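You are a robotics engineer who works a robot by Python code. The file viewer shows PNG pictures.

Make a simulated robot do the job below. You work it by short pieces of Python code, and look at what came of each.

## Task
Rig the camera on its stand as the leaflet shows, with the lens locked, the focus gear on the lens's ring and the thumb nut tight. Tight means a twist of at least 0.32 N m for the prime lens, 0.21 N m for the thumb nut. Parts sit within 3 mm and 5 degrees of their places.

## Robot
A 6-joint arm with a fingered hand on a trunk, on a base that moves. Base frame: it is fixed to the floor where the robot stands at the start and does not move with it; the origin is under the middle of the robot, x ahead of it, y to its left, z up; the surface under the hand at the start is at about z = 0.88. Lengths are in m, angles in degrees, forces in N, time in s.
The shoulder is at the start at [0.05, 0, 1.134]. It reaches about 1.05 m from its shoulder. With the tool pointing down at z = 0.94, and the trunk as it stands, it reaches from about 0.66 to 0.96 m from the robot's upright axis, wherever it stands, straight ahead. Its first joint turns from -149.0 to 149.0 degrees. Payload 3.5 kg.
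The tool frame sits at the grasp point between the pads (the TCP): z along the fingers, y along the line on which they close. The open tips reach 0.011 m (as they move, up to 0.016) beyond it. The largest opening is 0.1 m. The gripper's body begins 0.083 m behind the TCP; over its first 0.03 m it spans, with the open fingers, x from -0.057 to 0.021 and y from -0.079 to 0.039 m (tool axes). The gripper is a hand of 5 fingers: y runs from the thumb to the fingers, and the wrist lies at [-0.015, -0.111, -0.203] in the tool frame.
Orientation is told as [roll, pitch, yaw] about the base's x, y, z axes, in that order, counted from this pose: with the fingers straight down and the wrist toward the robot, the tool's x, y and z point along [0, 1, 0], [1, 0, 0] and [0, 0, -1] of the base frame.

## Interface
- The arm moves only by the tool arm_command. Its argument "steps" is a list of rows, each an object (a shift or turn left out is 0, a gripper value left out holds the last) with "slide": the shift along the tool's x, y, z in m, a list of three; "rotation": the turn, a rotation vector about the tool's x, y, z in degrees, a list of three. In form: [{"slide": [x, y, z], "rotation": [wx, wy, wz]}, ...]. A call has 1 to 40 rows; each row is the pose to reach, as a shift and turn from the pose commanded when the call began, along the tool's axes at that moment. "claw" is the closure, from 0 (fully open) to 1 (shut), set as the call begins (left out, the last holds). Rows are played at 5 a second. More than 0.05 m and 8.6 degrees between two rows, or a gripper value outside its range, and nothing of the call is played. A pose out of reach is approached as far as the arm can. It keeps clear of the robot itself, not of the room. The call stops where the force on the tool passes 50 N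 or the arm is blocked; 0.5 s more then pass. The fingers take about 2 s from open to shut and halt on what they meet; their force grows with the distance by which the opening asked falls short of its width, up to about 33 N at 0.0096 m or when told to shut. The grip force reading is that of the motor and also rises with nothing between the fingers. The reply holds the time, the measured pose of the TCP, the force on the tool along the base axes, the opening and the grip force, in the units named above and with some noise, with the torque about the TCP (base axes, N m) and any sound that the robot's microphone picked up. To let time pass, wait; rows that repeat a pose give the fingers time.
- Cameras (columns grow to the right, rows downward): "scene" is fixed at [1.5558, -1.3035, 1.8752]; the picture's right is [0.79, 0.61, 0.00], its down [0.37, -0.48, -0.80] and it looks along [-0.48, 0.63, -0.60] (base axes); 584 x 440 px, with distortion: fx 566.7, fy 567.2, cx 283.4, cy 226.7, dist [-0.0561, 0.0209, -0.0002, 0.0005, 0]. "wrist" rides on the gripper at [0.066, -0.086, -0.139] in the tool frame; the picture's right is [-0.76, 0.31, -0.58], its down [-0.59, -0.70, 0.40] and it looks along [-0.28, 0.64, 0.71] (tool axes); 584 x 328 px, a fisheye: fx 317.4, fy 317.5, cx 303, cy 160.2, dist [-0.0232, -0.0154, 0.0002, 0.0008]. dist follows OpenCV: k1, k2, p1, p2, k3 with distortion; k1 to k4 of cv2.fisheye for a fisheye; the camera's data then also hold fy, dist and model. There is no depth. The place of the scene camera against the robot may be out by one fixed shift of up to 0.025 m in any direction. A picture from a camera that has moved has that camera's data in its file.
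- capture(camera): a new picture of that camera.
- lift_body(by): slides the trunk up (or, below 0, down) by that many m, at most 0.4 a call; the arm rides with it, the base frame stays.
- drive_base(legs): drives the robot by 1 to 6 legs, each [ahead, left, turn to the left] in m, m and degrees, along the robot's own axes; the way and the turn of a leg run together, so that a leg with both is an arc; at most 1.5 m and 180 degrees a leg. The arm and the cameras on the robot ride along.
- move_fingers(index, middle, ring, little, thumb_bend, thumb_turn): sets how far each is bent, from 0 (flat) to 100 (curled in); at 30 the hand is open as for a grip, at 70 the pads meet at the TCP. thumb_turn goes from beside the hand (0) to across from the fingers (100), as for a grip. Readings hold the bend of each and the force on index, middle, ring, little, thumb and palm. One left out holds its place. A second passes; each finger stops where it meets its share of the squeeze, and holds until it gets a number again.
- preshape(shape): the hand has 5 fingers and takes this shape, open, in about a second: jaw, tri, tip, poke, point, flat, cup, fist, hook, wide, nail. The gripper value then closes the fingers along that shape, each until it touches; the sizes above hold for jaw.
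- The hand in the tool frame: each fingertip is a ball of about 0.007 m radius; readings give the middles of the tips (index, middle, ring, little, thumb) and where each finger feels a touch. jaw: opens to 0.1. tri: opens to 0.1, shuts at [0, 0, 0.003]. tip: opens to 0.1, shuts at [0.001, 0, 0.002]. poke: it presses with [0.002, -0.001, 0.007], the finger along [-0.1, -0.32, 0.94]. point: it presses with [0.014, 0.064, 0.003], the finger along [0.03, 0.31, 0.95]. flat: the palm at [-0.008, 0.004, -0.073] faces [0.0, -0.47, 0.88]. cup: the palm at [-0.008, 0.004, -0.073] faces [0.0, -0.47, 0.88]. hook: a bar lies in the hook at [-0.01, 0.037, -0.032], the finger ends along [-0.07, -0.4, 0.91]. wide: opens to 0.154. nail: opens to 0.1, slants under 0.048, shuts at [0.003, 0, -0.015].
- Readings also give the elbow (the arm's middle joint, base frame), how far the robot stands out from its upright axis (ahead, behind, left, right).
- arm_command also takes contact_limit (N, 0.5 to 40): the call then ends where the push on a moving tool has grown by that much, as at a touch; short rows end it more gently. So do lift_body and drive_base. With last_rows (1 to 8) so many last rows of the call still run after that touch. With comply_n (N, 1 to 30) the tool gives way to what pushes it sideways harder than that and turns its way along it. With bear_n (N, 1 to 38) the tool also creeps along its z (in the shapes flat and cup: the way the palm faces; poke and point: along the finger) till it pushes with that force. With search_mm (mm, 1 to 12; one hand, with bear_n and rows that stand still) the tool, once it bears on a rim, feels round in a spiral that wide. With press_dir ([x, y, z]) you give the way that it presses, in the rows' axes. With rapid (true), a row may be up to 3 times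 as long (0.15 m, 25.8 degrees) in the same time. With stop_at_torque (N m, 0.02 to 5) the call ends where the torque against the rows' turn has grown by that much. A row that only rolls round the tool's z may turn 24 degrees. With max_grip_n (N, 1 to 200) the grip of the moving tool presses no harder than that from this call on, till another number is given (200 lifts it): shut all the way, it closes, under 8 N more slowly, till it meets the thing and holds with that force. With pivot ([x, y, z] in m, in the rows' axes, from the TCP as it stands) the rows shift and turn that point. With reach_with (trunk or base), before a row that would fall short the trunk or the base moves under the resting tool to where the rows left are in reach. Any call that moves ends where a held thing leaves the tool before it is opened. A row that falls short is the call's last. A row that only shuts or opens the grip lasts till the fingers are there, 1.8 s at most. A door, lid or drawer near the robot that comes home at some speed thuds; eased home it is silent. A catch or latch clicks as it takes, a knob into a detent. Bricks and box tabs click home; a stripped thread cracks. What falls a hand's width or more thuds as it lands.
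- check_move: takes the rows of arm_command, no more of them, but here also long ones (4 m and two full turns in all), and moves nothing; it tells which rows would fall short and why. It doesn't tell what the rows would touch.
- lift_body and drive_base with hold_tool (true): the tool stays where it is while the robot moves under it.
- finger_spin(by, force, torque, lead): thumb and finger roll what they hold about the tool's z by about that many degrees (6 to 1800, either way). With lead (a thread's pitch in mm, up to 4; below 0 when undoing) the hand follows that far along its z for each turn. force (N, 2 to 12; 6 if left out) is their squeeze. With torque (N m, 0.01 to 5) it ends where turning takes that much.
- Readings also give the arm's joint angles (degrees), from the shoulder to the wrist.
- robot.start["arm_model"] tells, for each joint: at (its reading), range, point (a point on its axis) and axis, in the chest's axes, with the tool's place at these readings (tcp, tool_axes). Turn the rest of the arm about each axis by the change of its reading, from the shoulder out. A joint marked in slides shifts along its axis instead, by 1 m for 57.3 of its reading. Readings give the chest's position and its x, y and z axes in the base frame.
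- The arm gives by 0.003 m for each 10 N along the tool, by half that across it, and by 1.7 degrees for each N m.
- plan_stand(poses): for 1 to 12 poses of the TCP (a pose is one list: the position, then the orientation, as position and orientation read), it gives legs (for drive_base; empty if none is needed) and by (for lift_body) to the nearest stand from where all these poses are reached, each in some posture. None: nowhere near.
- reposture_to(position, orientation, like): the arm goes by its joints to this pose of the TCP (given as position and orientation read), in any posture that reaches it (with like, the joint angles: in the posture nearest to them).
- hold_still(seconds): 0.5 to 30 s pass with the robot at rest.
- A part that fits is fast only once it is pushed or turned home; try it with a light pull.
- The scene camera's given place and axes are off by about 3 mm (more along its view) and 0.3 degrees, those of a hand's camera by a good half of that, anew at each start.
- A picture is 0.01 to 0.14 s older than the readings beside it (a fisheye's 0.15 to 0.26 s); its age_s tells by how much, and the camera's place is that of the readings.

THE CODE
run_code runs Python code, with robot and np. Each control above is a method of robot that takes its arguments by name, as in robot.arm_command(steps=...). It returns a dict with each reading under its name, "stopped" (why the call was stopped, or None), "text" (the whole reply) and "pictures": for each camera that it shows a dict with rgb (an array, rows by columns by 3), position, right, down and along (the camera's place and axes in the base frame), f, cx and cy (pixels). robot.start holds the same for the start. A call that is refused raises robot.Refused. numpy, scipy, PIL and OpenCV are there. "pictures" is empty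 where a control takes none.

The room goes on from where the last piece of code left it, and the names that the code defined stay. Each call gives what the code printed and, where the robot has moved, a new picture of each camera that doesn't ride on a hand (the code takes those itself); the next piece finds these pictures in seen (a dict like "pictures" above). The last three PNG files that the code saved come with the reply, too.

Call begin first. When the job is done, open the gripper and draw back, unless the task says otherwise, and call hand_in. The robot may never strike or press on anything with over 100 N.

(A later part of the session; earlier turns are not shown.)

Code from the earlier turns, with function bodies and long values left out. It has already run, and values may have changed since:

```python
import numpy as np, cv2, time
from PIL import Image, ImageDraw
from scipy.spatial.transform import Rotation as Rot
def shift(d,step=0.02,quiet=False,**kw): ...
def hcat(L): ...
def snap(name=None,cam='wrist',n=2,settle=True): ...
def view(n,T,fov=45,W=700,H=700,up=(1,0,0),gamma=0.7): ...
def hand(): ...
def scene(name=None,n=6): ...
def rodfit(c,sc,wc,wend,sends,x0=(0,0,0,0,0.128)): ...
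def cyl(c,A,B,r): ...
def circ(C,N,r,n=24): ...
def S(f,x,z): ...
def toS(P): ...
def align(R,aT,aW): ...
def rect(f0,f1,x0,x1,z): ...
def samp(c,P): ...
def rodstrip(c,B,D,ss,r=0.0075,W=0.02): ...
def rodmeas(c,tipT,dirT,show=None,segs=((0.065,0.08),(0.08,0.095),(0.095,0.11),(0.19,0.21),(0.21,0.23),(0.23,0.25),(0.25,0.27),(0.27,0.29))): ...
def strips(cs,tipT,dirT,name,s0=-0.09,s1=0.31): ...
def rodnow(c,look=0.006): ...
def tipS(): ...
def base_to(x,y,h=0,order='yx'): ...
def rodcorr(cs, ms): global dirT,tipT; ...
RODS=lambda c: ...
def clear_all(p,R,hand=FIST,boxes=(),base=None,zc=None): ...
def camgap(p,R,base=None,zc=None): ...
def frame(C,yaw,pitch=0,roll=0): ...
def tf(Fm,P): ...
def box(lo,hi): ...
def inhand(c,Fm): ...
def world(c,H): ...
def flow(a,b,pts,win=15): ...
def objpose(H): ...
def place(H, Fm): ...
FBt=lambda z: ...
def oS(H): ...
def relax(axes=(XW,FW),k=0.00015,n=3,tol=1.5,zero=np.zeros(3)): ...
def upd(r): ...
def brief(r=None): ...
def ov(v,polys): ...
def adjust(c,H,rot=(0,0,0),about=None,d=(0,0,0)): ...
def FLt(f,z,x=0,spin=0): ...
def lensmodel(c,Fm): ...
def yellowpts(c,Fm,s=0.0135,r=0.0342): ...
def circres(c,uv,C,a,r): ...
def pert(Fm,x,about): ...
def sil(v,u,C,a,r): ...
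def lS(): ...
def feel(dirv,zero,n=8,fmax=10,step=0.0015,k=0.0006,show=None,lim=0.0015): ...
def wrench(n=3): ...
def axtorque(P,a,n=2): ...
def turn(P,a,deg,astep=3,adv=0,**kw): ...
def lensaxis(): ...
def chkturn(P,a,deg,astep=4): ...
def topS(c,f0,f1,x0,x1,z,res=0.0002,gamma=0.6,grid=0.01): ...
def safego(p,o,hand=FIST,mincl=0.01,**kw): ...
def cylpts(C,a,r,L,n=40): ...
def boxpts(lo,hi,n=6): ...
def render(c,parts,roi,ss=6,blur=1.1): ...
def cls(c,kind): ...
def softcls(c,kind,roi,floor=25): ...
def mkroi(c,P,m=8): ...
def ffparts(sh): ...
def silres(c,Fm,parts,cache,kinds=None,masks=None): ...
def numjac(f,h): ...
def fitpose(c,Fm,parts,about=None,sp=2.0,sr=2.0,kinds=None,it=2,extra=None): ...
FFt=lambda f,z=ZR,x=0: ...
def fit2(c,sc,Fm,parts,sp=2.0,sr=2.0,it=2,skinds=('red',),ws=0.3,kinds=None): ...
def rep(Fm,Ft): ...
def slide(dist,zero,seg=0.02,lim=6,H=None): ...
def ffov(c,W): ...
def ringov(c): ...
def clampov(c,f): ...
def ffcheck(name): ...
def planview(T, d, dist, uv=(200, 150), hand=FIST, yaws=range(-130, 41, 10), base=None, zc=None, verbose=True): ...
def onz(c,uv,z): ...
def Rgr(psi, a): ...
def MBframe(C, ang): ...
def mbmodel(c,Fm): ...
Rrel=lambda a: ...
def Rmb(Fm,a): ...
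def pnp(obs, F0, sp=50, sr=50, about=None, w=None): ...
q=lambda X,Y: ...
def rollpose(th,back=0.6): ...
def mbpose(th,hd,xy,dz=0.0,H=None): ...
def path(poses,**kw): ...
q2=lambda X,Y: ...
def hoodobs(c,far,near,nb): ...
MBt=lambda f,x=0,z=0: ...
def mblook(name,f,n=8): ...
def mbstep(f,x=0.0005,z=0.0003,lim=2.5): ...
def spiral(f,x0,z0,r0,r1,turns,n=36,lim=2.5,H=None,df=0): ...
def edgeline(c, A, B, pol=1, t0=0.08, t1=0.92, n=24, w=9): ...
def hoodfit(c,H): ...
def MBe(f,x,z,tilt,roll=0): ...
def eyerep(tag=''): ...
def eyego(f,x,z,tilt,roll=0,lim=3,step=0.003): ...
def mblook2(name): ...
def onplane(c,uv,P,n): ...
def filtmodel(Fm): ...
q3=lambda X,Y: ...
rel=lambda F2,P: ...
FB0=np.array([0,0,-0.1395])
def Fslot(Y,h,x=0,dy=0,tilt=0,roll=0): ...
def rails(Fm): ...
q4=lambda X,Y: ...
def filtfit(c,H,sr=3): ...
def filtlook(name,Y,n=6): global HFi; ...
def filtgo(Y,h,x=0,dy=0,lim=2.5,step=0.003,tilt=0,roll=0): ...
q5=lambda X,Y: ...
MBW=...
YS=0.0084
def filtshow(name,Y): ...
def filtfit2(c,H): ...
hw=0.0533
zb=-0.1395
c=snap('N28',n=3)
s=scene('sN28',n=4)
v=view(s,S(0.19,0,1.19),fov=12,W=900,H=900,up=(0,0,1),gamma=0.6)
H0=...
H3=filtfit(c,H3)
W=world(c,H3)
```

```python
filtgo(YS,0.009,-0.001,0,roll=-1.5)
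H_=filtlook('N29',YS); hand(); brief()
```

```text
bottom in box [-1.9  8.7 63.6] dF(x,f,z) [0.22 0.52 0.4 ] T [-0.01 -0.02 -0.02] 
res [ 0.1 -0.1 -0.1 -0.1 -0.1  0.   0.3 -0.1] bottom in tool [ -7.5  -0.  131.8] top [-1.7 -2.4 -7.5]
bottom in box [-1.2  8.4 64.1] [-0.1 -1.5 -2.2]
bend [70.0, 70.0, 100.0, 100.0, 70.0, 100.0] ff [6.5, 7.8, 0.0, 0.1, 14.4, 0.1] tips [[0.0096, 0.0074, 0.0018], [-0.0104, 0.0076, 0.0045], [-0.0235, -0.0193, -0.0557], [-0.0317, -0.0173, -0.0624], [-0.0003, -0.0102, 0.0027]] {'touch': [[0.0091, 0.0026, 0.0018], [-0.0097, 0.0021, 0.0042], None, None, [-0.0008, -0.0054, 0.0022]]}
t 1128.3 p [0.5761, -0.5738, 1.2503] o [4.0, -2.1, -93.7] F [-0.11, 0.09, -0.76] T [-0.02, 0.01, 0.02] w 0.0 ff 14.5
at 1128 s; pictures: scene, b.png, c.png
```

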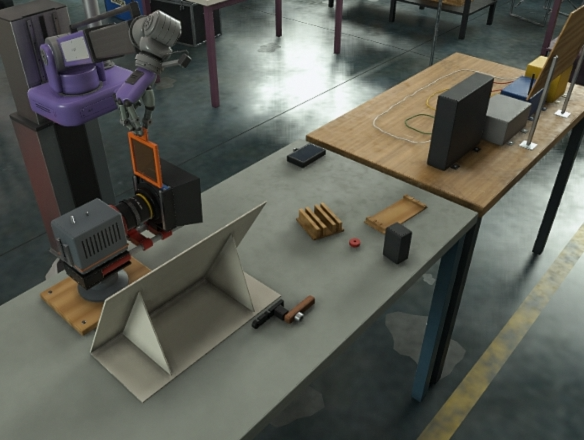

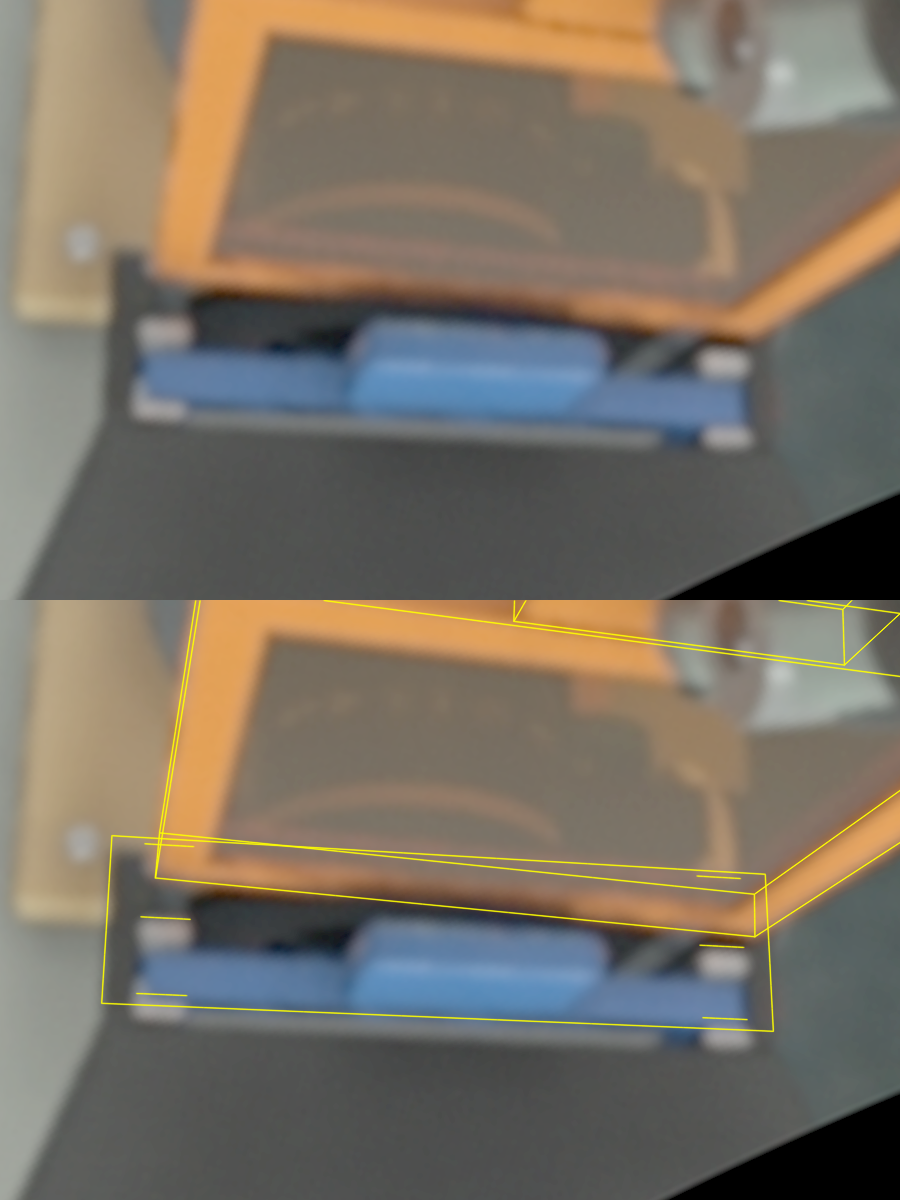

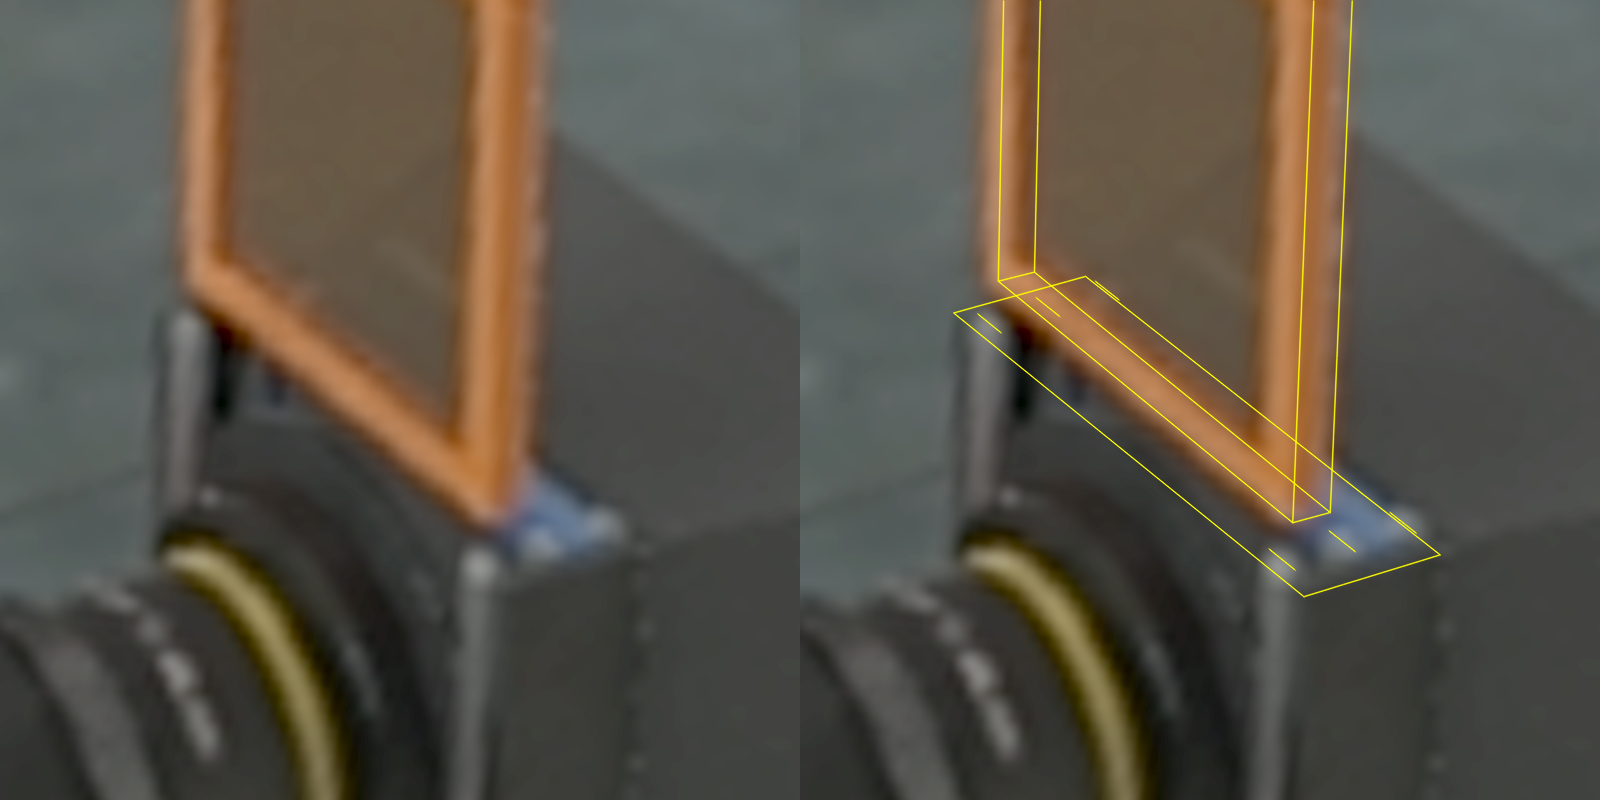

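```python
MBW=(MBW[0]+MBW[1][:,1]*0.0026,MBW[1]); HFi=H_
Fz=np.array([0,0,-1.2])
filtgo(YS,0.005,-0.0005,0,roll=-3)
H_=filtlook('N30',YS); brief()
```

```text
bottom in box [-0.9  8.8 60.9] dF(x,f,z) [-0.25 -0.03 -0.  ] T [0.02 0.04 0.  ] 
res [ 0.1 -0.1 -0.3  0.  -0.3 -0.   0.1  0.3] bottom in tool [ -7.7   0.3 131.1] top [-1.9 -2.8 -8.2]
bottom in box [-0.6  8.9 61.8] [-0.2 -2.8 -0.1]
t 1130.1 p [0.5743, -0.5713, 1.2472] o [5.2, -2.0, -91.7] F [-0.09, 0.07, -1.34] T [0.01, -0.02, 0.01] w 0.0 ff 14.7
at 1130 s; pictures: scene, b.png, c.png
```

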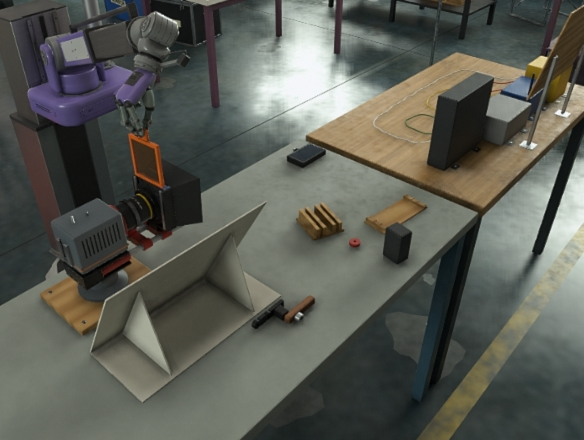

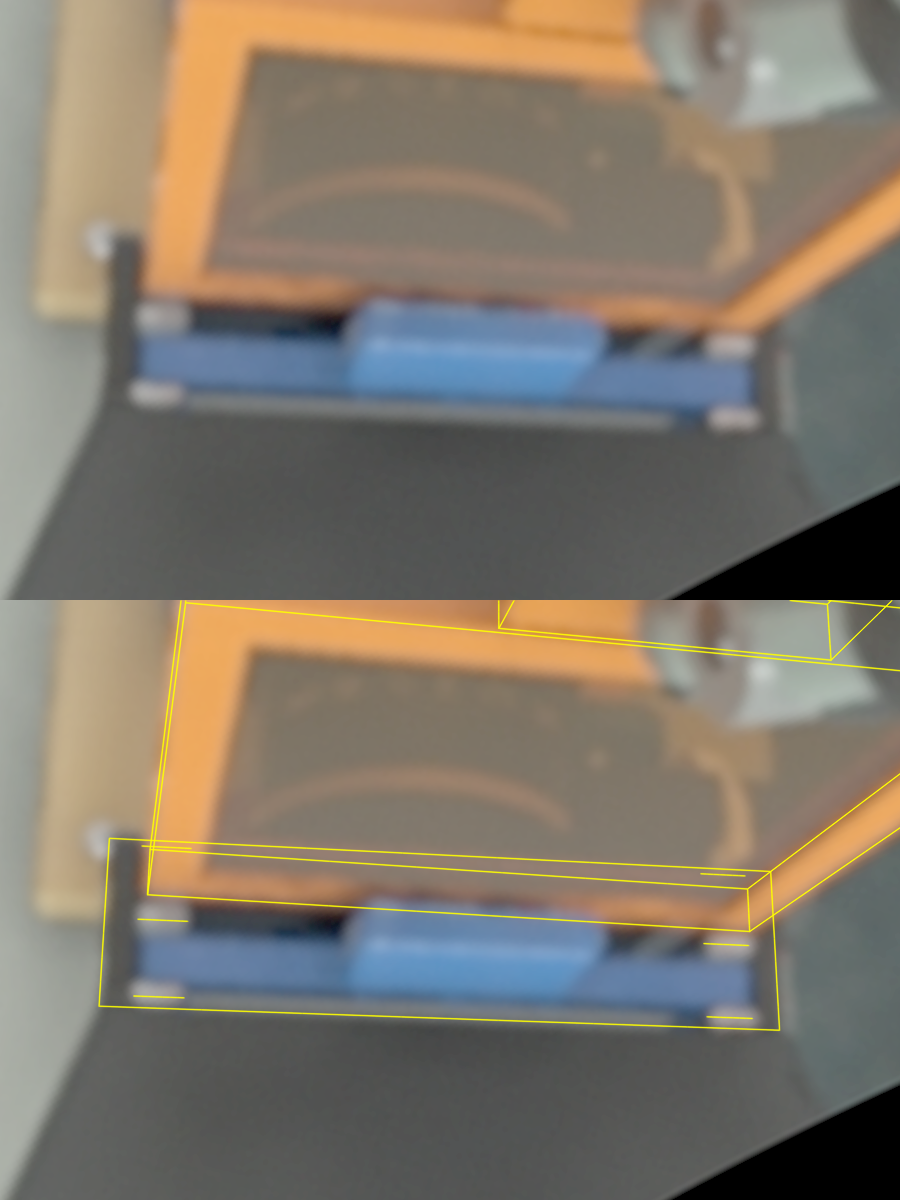

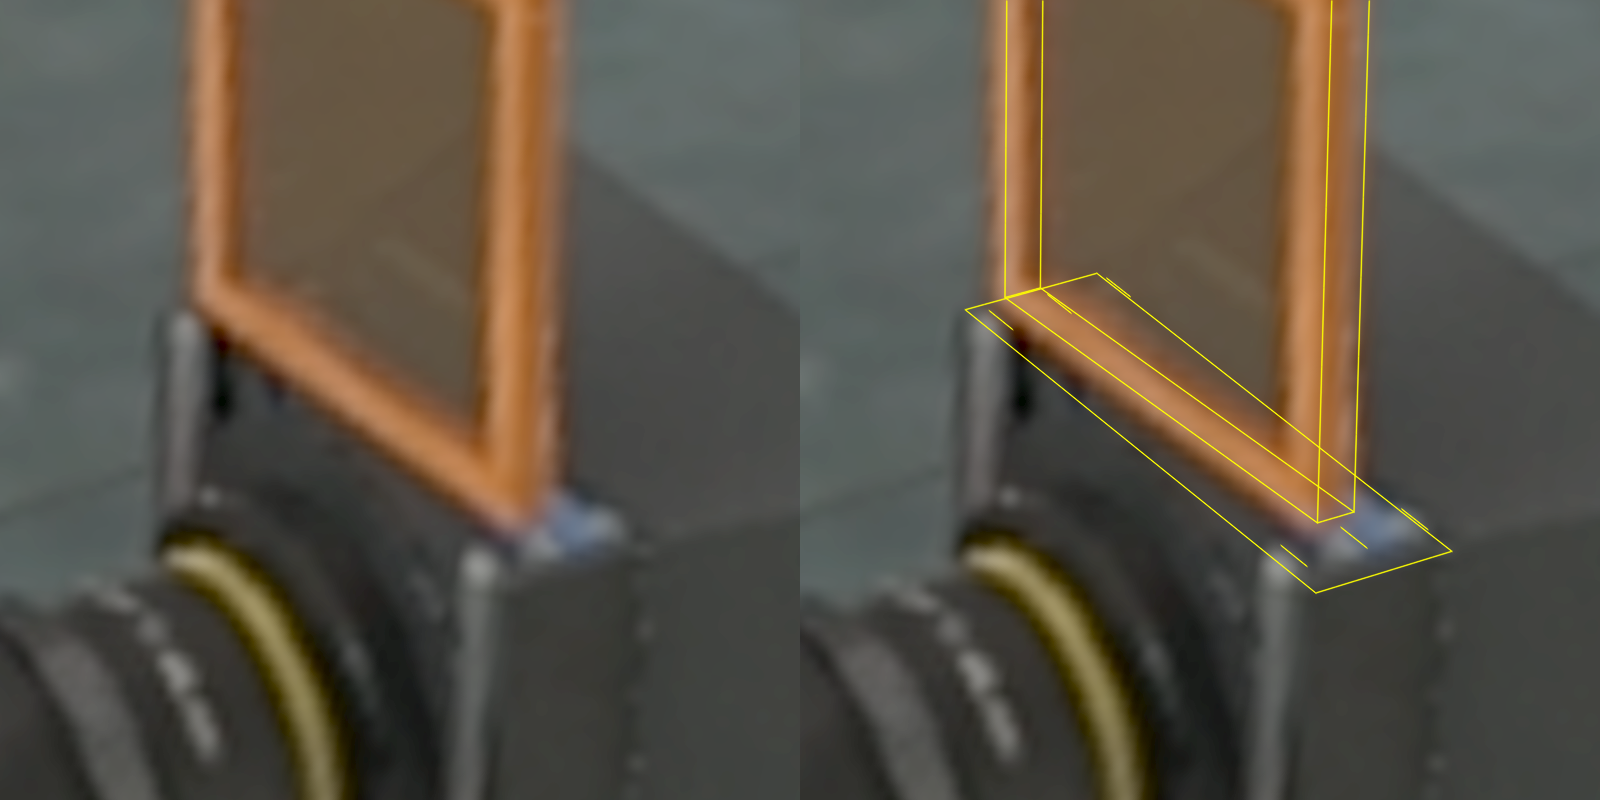

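```python
HFi=H_
for a in [(0.0,-0.0005,0.0,-3,0.003),(-0.0005,-0.003,0.0,-3,0.002),(-0.006,-0.003,0.0,-1.5,0.002),(-0.018,-0.0016,0,0,0.003)]:
    dF,st=filtgo(YS,a[0],a[1],a[2],roll=a[3],step=a[4])
    if st or dF[2]>1.5: break
c=snap('N31',n=3); s=scene('sN31',n=4); filtshow('N31',YS); brief()
```

```text
bottom in box [-0.9  7.5 54.5] dF(x,f,z) [0.28 0.14 0.09] T [-0.02  0.02  0.01] 
bottom in box [-2.   8.5 53.7] dF(x,f,z) [ 0.16 -0.02  0.14] T [0.03 0.01 0.02] 
bottom in box [-1.2  8.5 50.6] dF(x,f,z) [-0.78 -0.31  1.79] T [ 0.01 -0.05  0.02] STOP
t 1135.5 p [0.5759, -0.5724, 1.2363] o [4.6, -1.8, -91.6] F [-0.45, 0.05, 0.59] T [-0.01, -0.03, 0.03] w 0.0 ff 14.7
at 1135 s; pictures: scene, b.png, c.png
```

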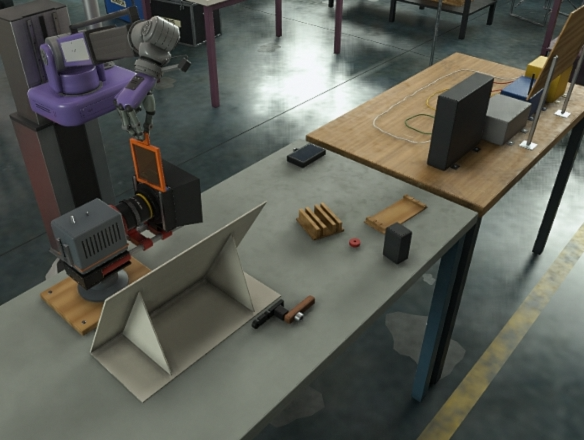

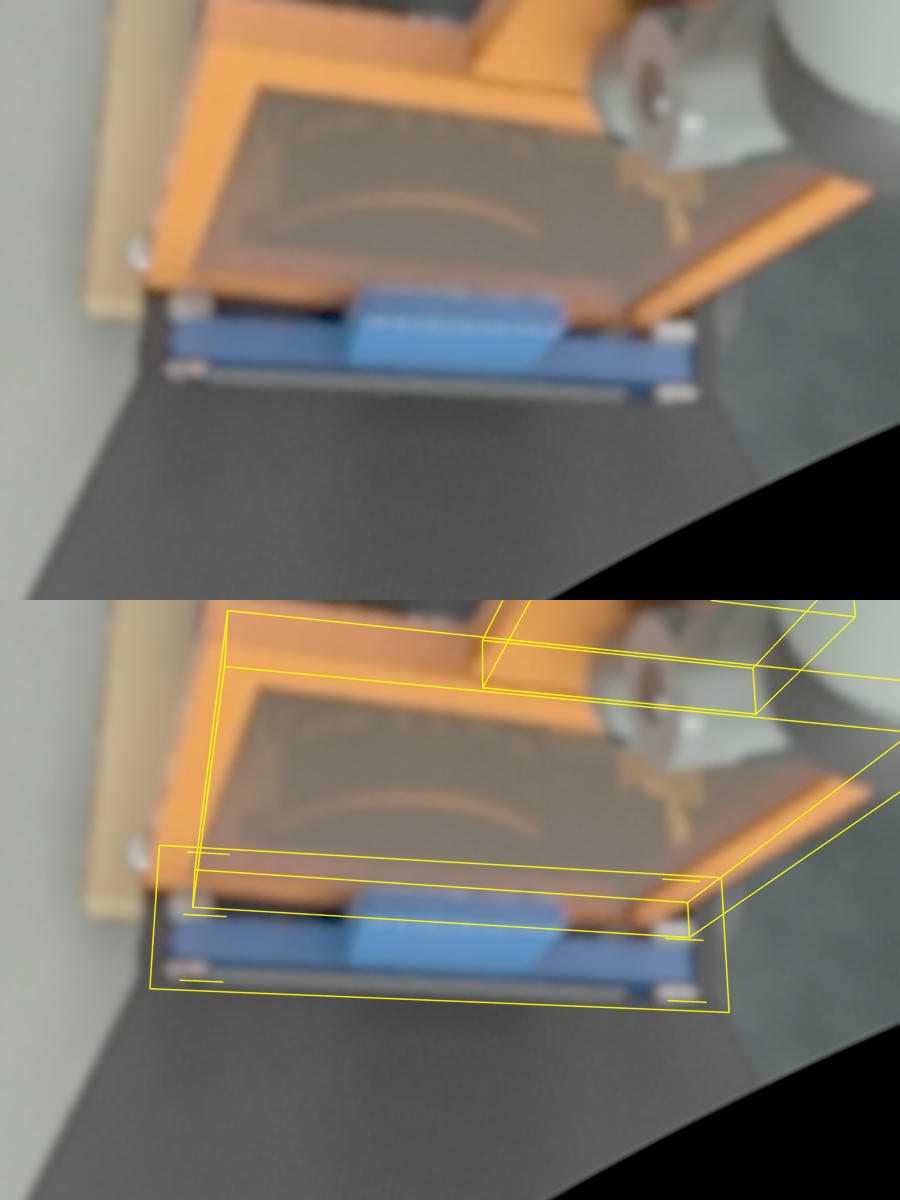

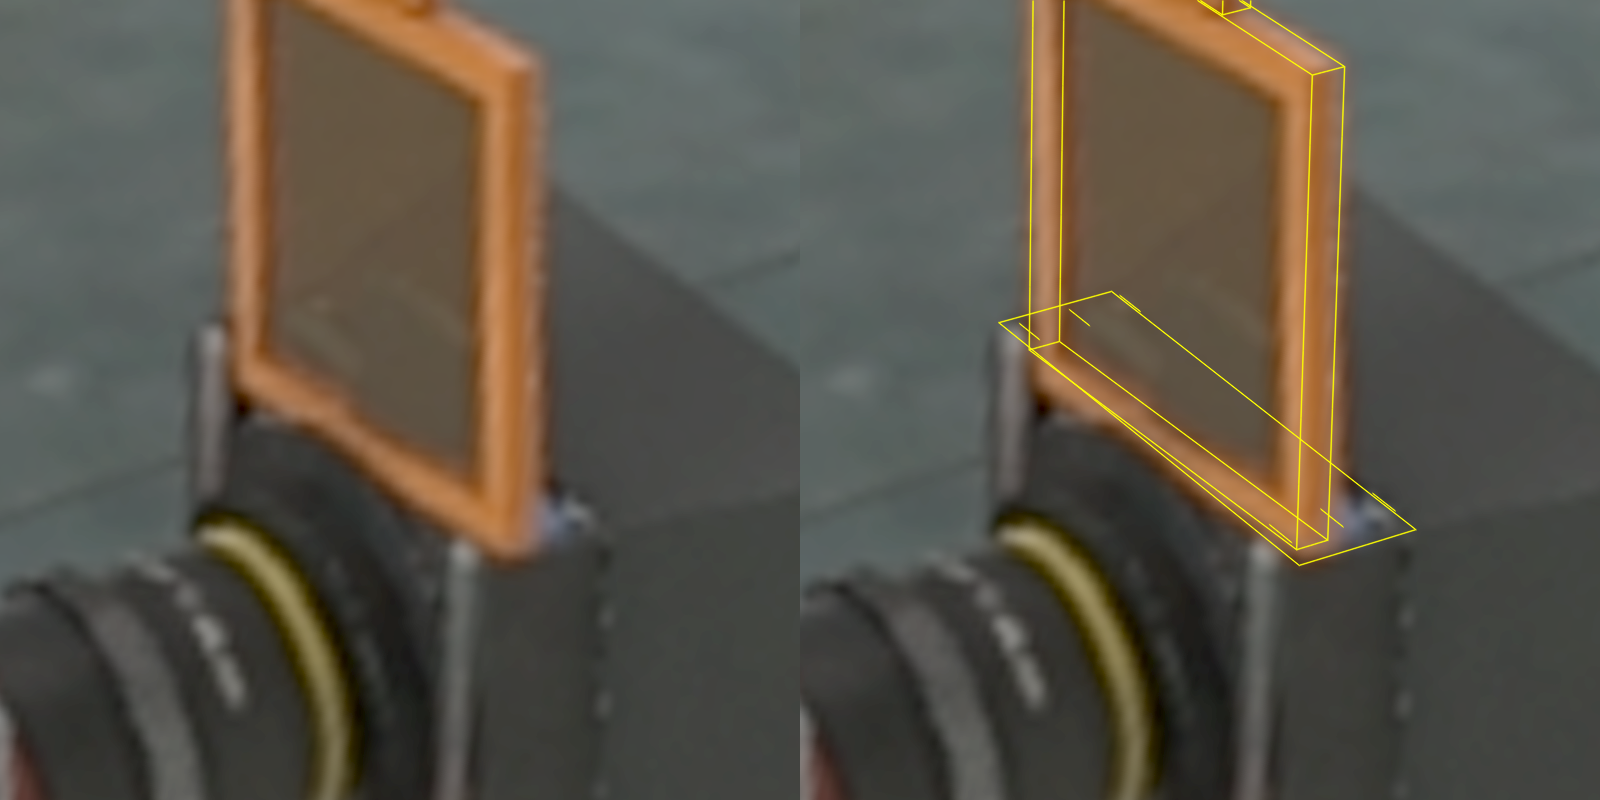

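```python
shift([0,0,0.004],step=0.002)
c=snap('N32',n=3); s=scene('sN32',n=4)
H0=adjust(c,HFi,rot=MBW[1][:,1]*(-3.5)); H3=filtfit(c,H0); H3=filtfit(c,H3); HFi=H3
W=world(c,H3); print(((MBW[1].T@(tf(W,FB0)-MBW[0]))*1000).round(1),Rot.from_matrix(MBW[1].T@W[1]).as_rotvec(degrees=True).round(1))
for sx in(-1,1): print(((MBW[1].T@(tf(W,[sx*hw,0,zb])-MBW[0]))*1000).round(1))
filtshow('N32',YS)
```

```text
t 1136.2 p [0.5762, -0.5726, 1.2384] o [4.6, -1.8, -91.6] F [0.0, -0.1, -1.0] T [0.0, -0.01, -0.03] w 0.0 ff 15.1 
res [-0.   0.1 -0.3 -0.  -0.4  0.  -0.1 -0.3] bottom in tool [ -2.2   1.5 130.4] top [-1.3 -3.4 -9.1]
res [ 0.1 -0.1 -0.2 -0.  -0.3  0.1 -0.1 -0.2] bottom in tool [ -2.1   1.4 129.9] top [-1.3 -3.7 -9.5]
[ 4.6  7.5 54.6] [-0.8 -4.2 -1.7]
[-48.5   9.   50.7]
[57.7  6.  58.4]
at 1137 s; pictures: scene, b.png, c.png
```

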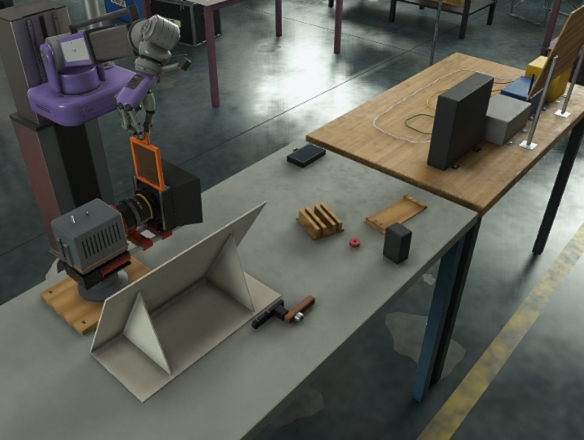

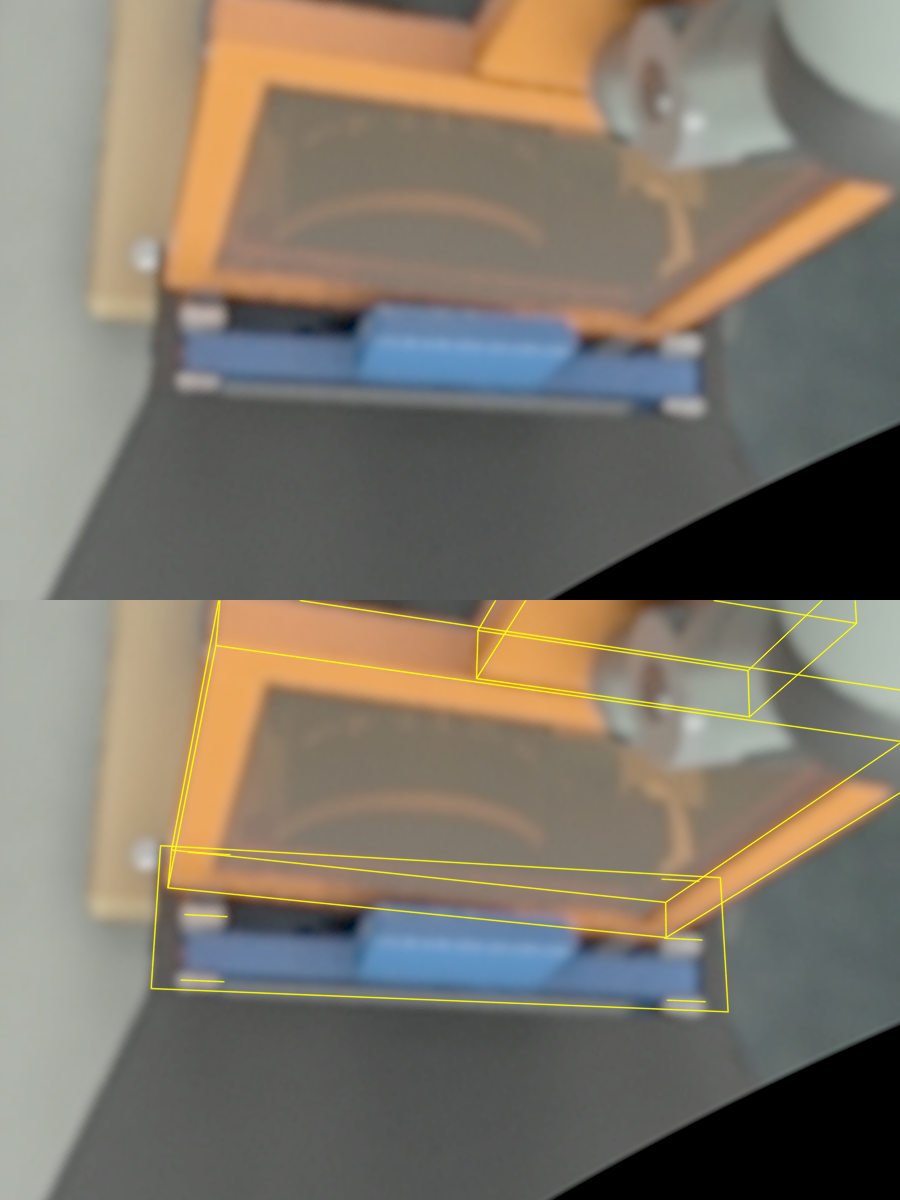

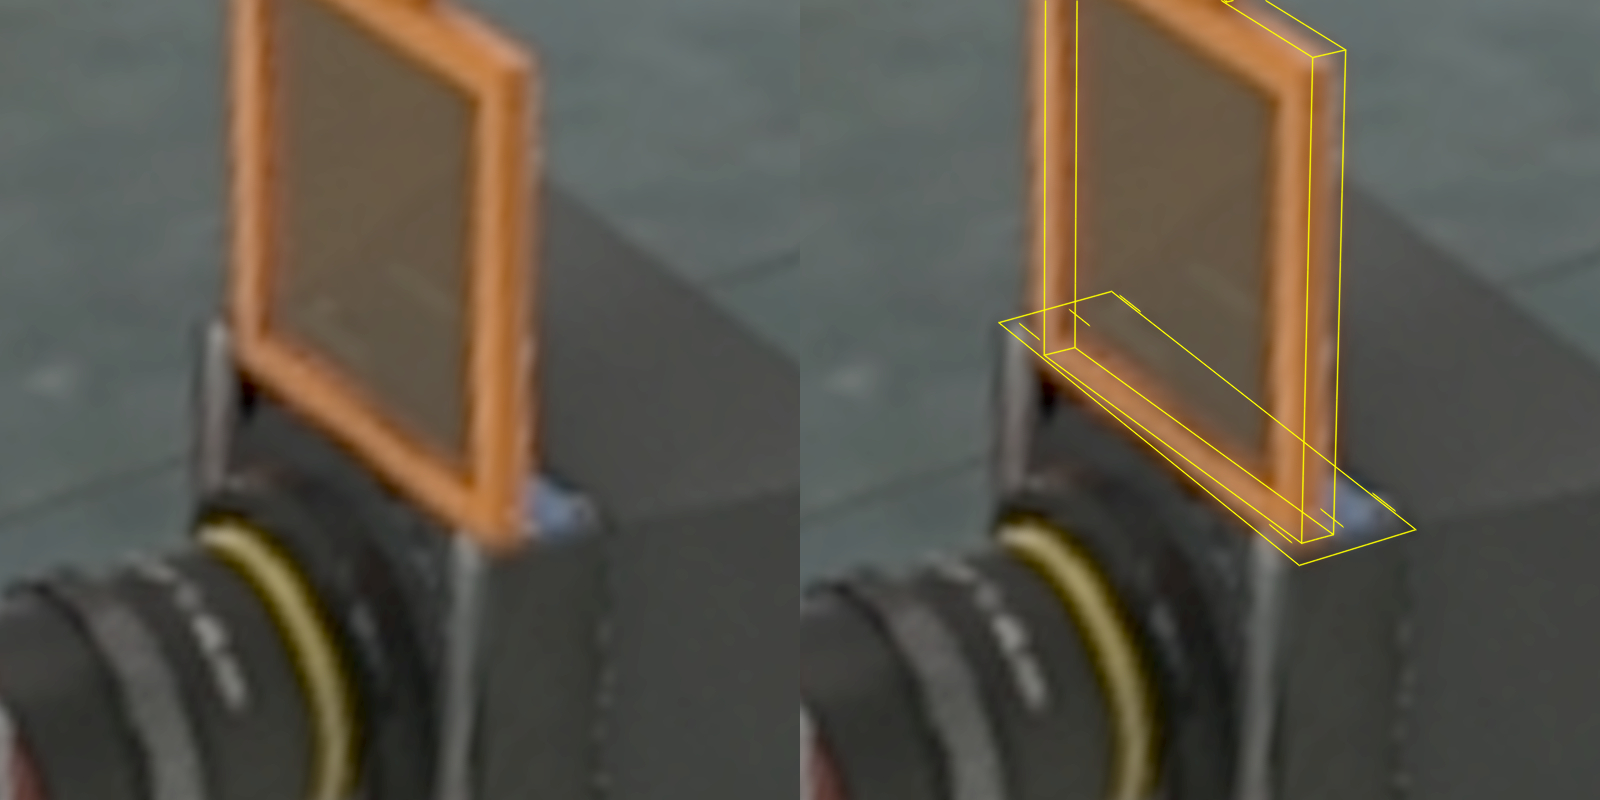

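```python
def corners(name):
    global HFi
    c=snap(name,n=3); s=scene('s'+name,n=4)
    H3=filtfit(c,HFi); W=world(c,H3)
    print('rot',Rot.from_matrix(MBW[1].T@W[1]).as_rotvec(degrees=True).round(1),[((MBW[1].T@(tf(W,[sx*hw,0,zb])-MBW[0]))*1000).round(1).tolist() for sx in(-1,1)])
    Hk=HFi; HFi=H3; filtshow(name,YS); HFi=Hk; return H3
dF,st=filtgo(YS,-0.0005,-0.003,0.0008,roll=-3.5,step=0.002)
H_=corners('N33'); brief()
```

```text
bottom in box [-3.4  9.3 54.7] dF(x,f,z) [ 0.17  0.38 -0.18] T [-0.02 -0.   -0.  ] 
res [-0.   0.  -0.1  0.  -0.2 -0.  -0.  -0.2] bottom in tool [  0.3   2.  129.8] top [-0.6 -4.  -9.5]
rot [-0.5 -4.1 -0.5] [[-53.9, 9.3, 51.7], [52.4, 8.4, 59.3]]
t 1138.8 p [0.57, -0.5718, 1.2388] o [3.6, -1.2, -90.2] F [-0.16, -0.38, -1.14] T [0.0, -0.02, 0.0] w 0.0 ff 15.0
at 1139 s; pictures: scene, b.png, c.png
```

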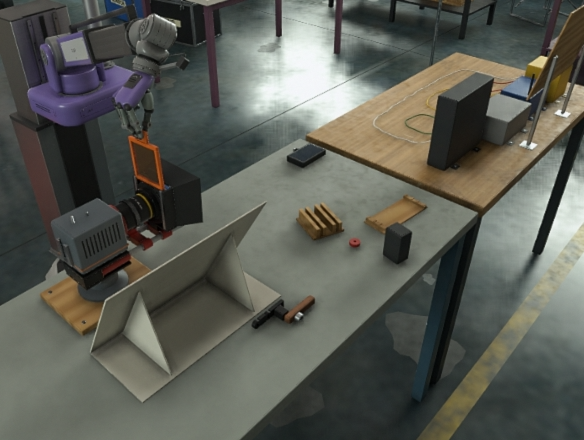

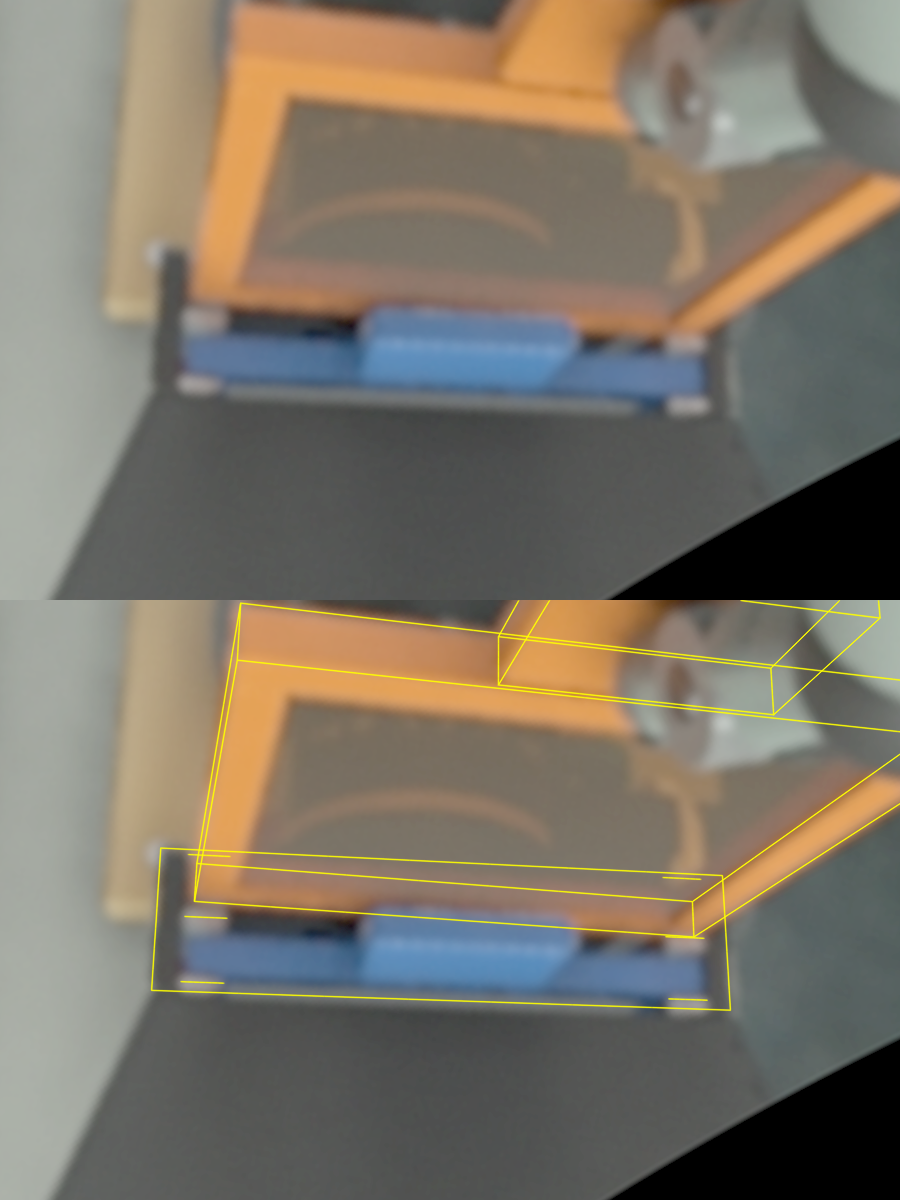

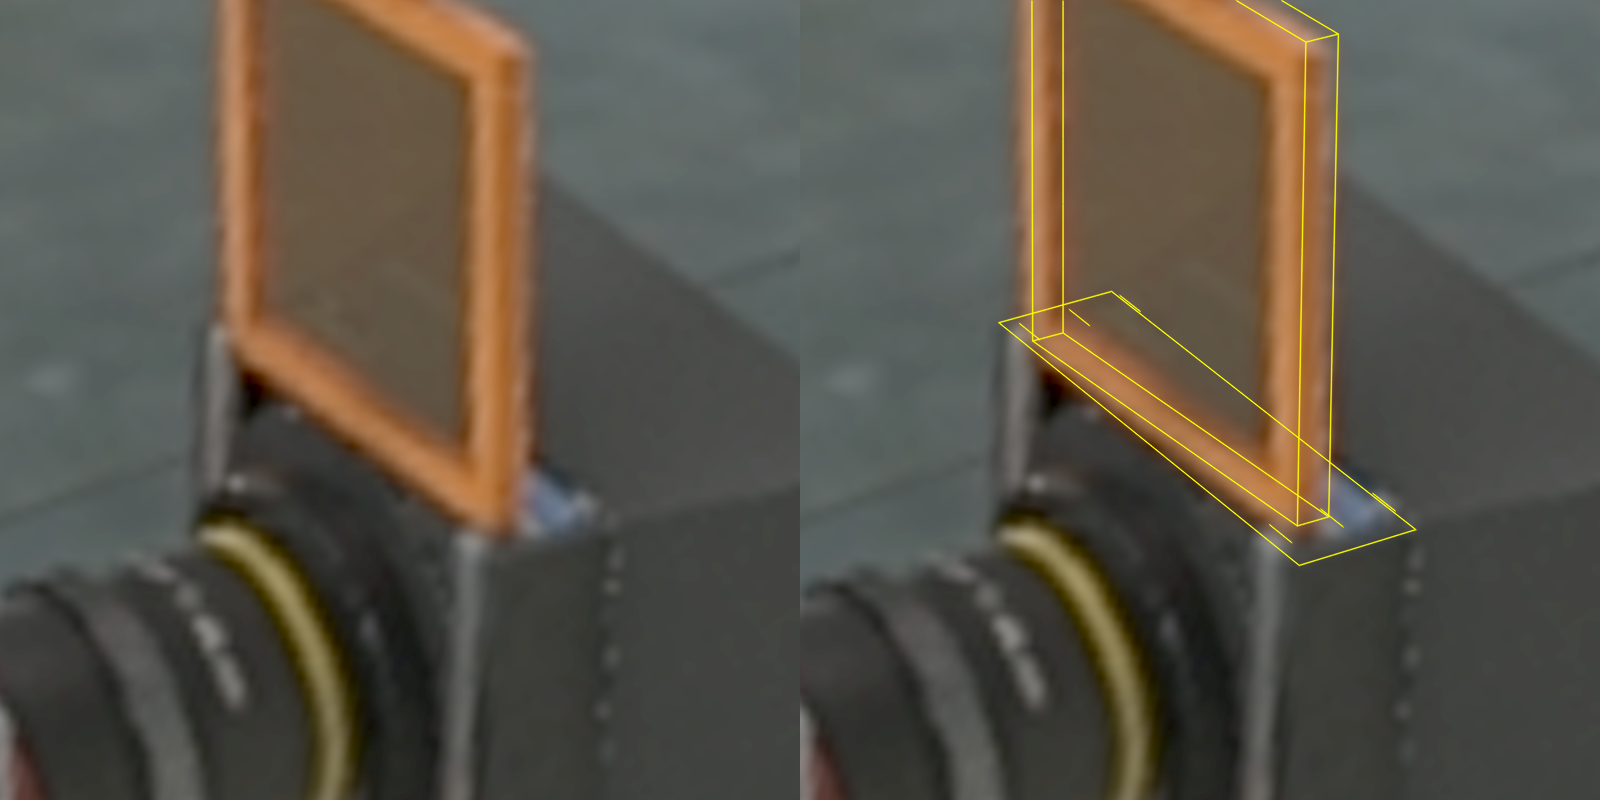

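```python
dF,st=filtgo(YS,-0.004,-0.0035,0.0008,roll=-1.5,step=0.002,lim=2.0)
if not st: dF,st=filtgo(YS,-0.009,-0.003,0.0008,roll=-0.5,step=0.002,lim=2.0)
H_=corners('N34'); brief()
```

```text
bottom in box [-4.3 10.  51. ] dF(x,f,z) [ 0.51  0.16 -0.14] T [-0.05 -0.    0.01] 
bottom in box [-1.4 10.8 46.3] dF(x,f,z) [ 0.07 -0.21  0.19] T [ 0.01  0.02 -0.03] 
res [ 0.1 -0.2 -0.1  0.1  0.1  0.  -0.3  0.3] bottom in tool [  0.5   1.2 130.3] top [-0.7 -4.1 -9.1]
rot [ 0.1 -1.  -0.9] [[-52.7, 10.7, 45.7], [53.9, 9.1, 47.6]]
t 1142.6 p [0.5792, -0.5718, 1.2305] o [0.5, -0.7, -90.1] F [0.43, -0.15, -1.31] T [0.01, -0.04, 0.0] w 0.0 ff 15.4
at 1143 s; pictures: scene, b.png, c.png
```

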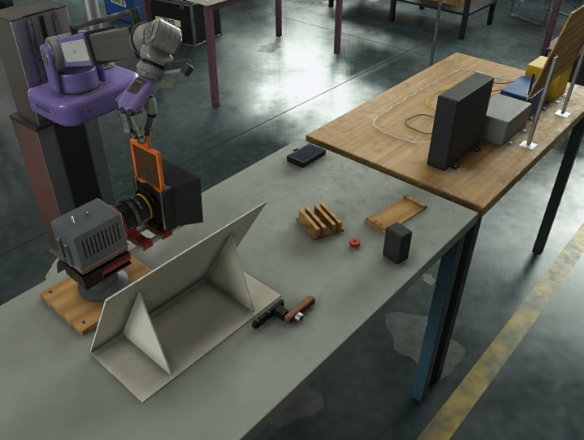

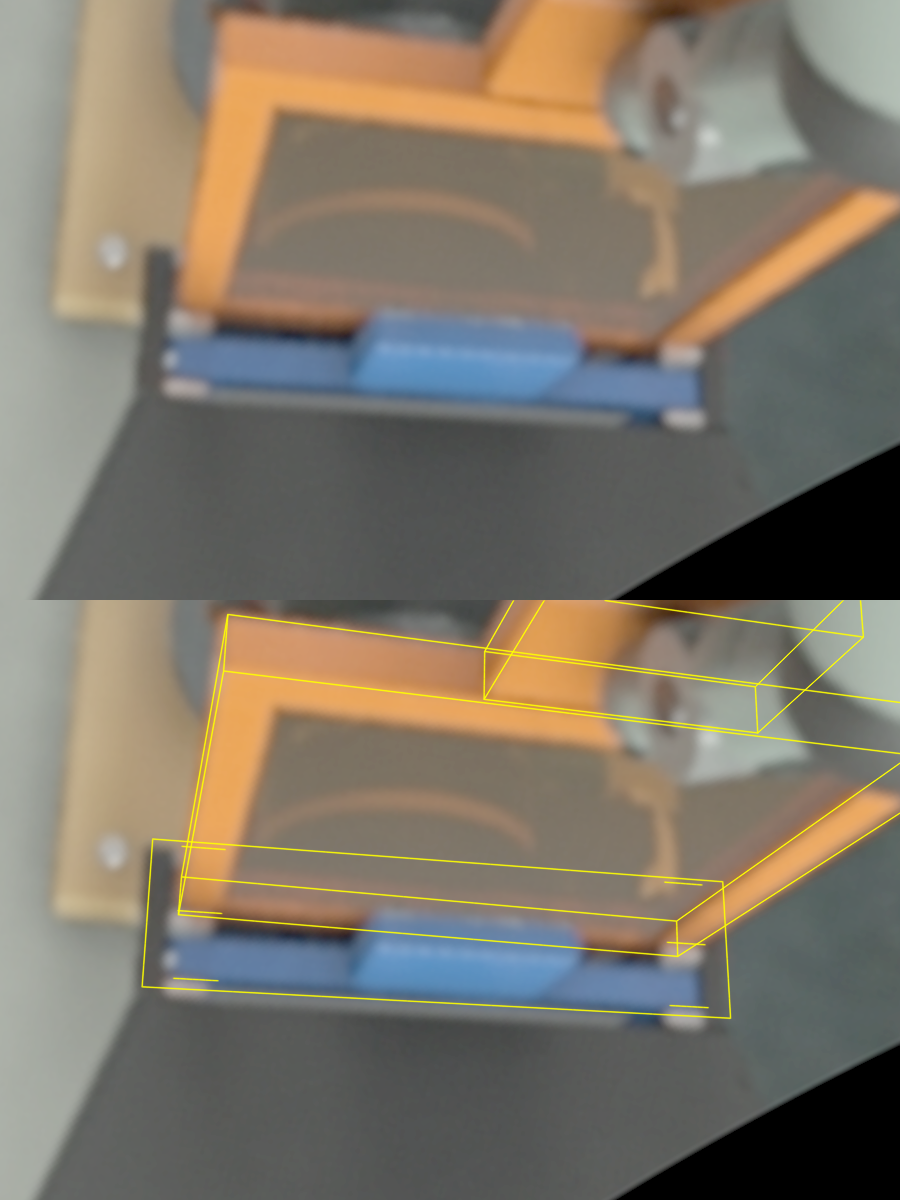

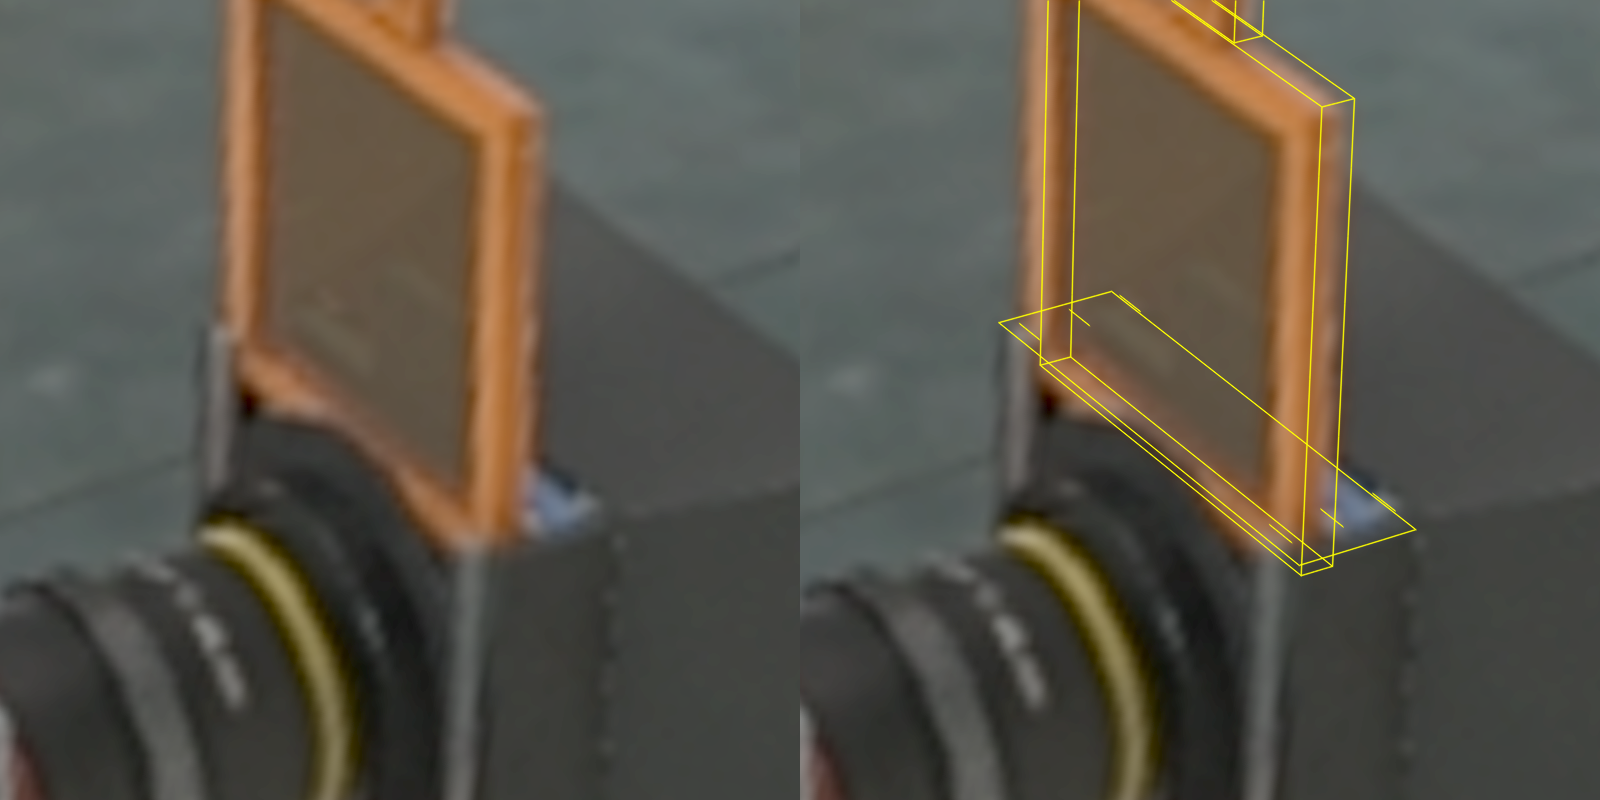

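```python
HFi=H_
for h in (-0.022,-0.04,-0.058,-0.075):
    dF,st=filtgo(YS,h,0.0,0.0,roll=0,step=0.004,lim=2.5)
    if st: break
c=snap('N35',n=3); s=scene('sN35',n=4); filtshow('N35',YS); brief()
```

```text
bottom in box [-2.   5.6 31.8] dF(x,f,z) [ 0.22  0.15 -0.57] T [0.02 0.01 0.  ] 
bottom in box [ 0.2  8.3 18.2] dF(x,f,z) [ 0.06 -0.11  0.37] T [ 0.01 -0.03  0.02] 
bottom in box [-2.  10.  -4.1] dF(x,f,z) [ 0.51 -0.05 -0.36] T [-0.02  0.   -0.04] 
bottom in box [  0.2   8.9 -19.6] dF(x,f,z) [0.82 2.69 1.49] T [ 0.   -0.04 -0.01] STOP
t 1151.2 p [0.5802, -0.5778, 1.1649] o [-0.5, -0.7, -89.2] F [1.13, 2.27, -0.17] T [-0.03, -0.02, -0.06] w 0.0002 ff 15.1
at 1151 s; pictures: scene, b.png, c.png
```

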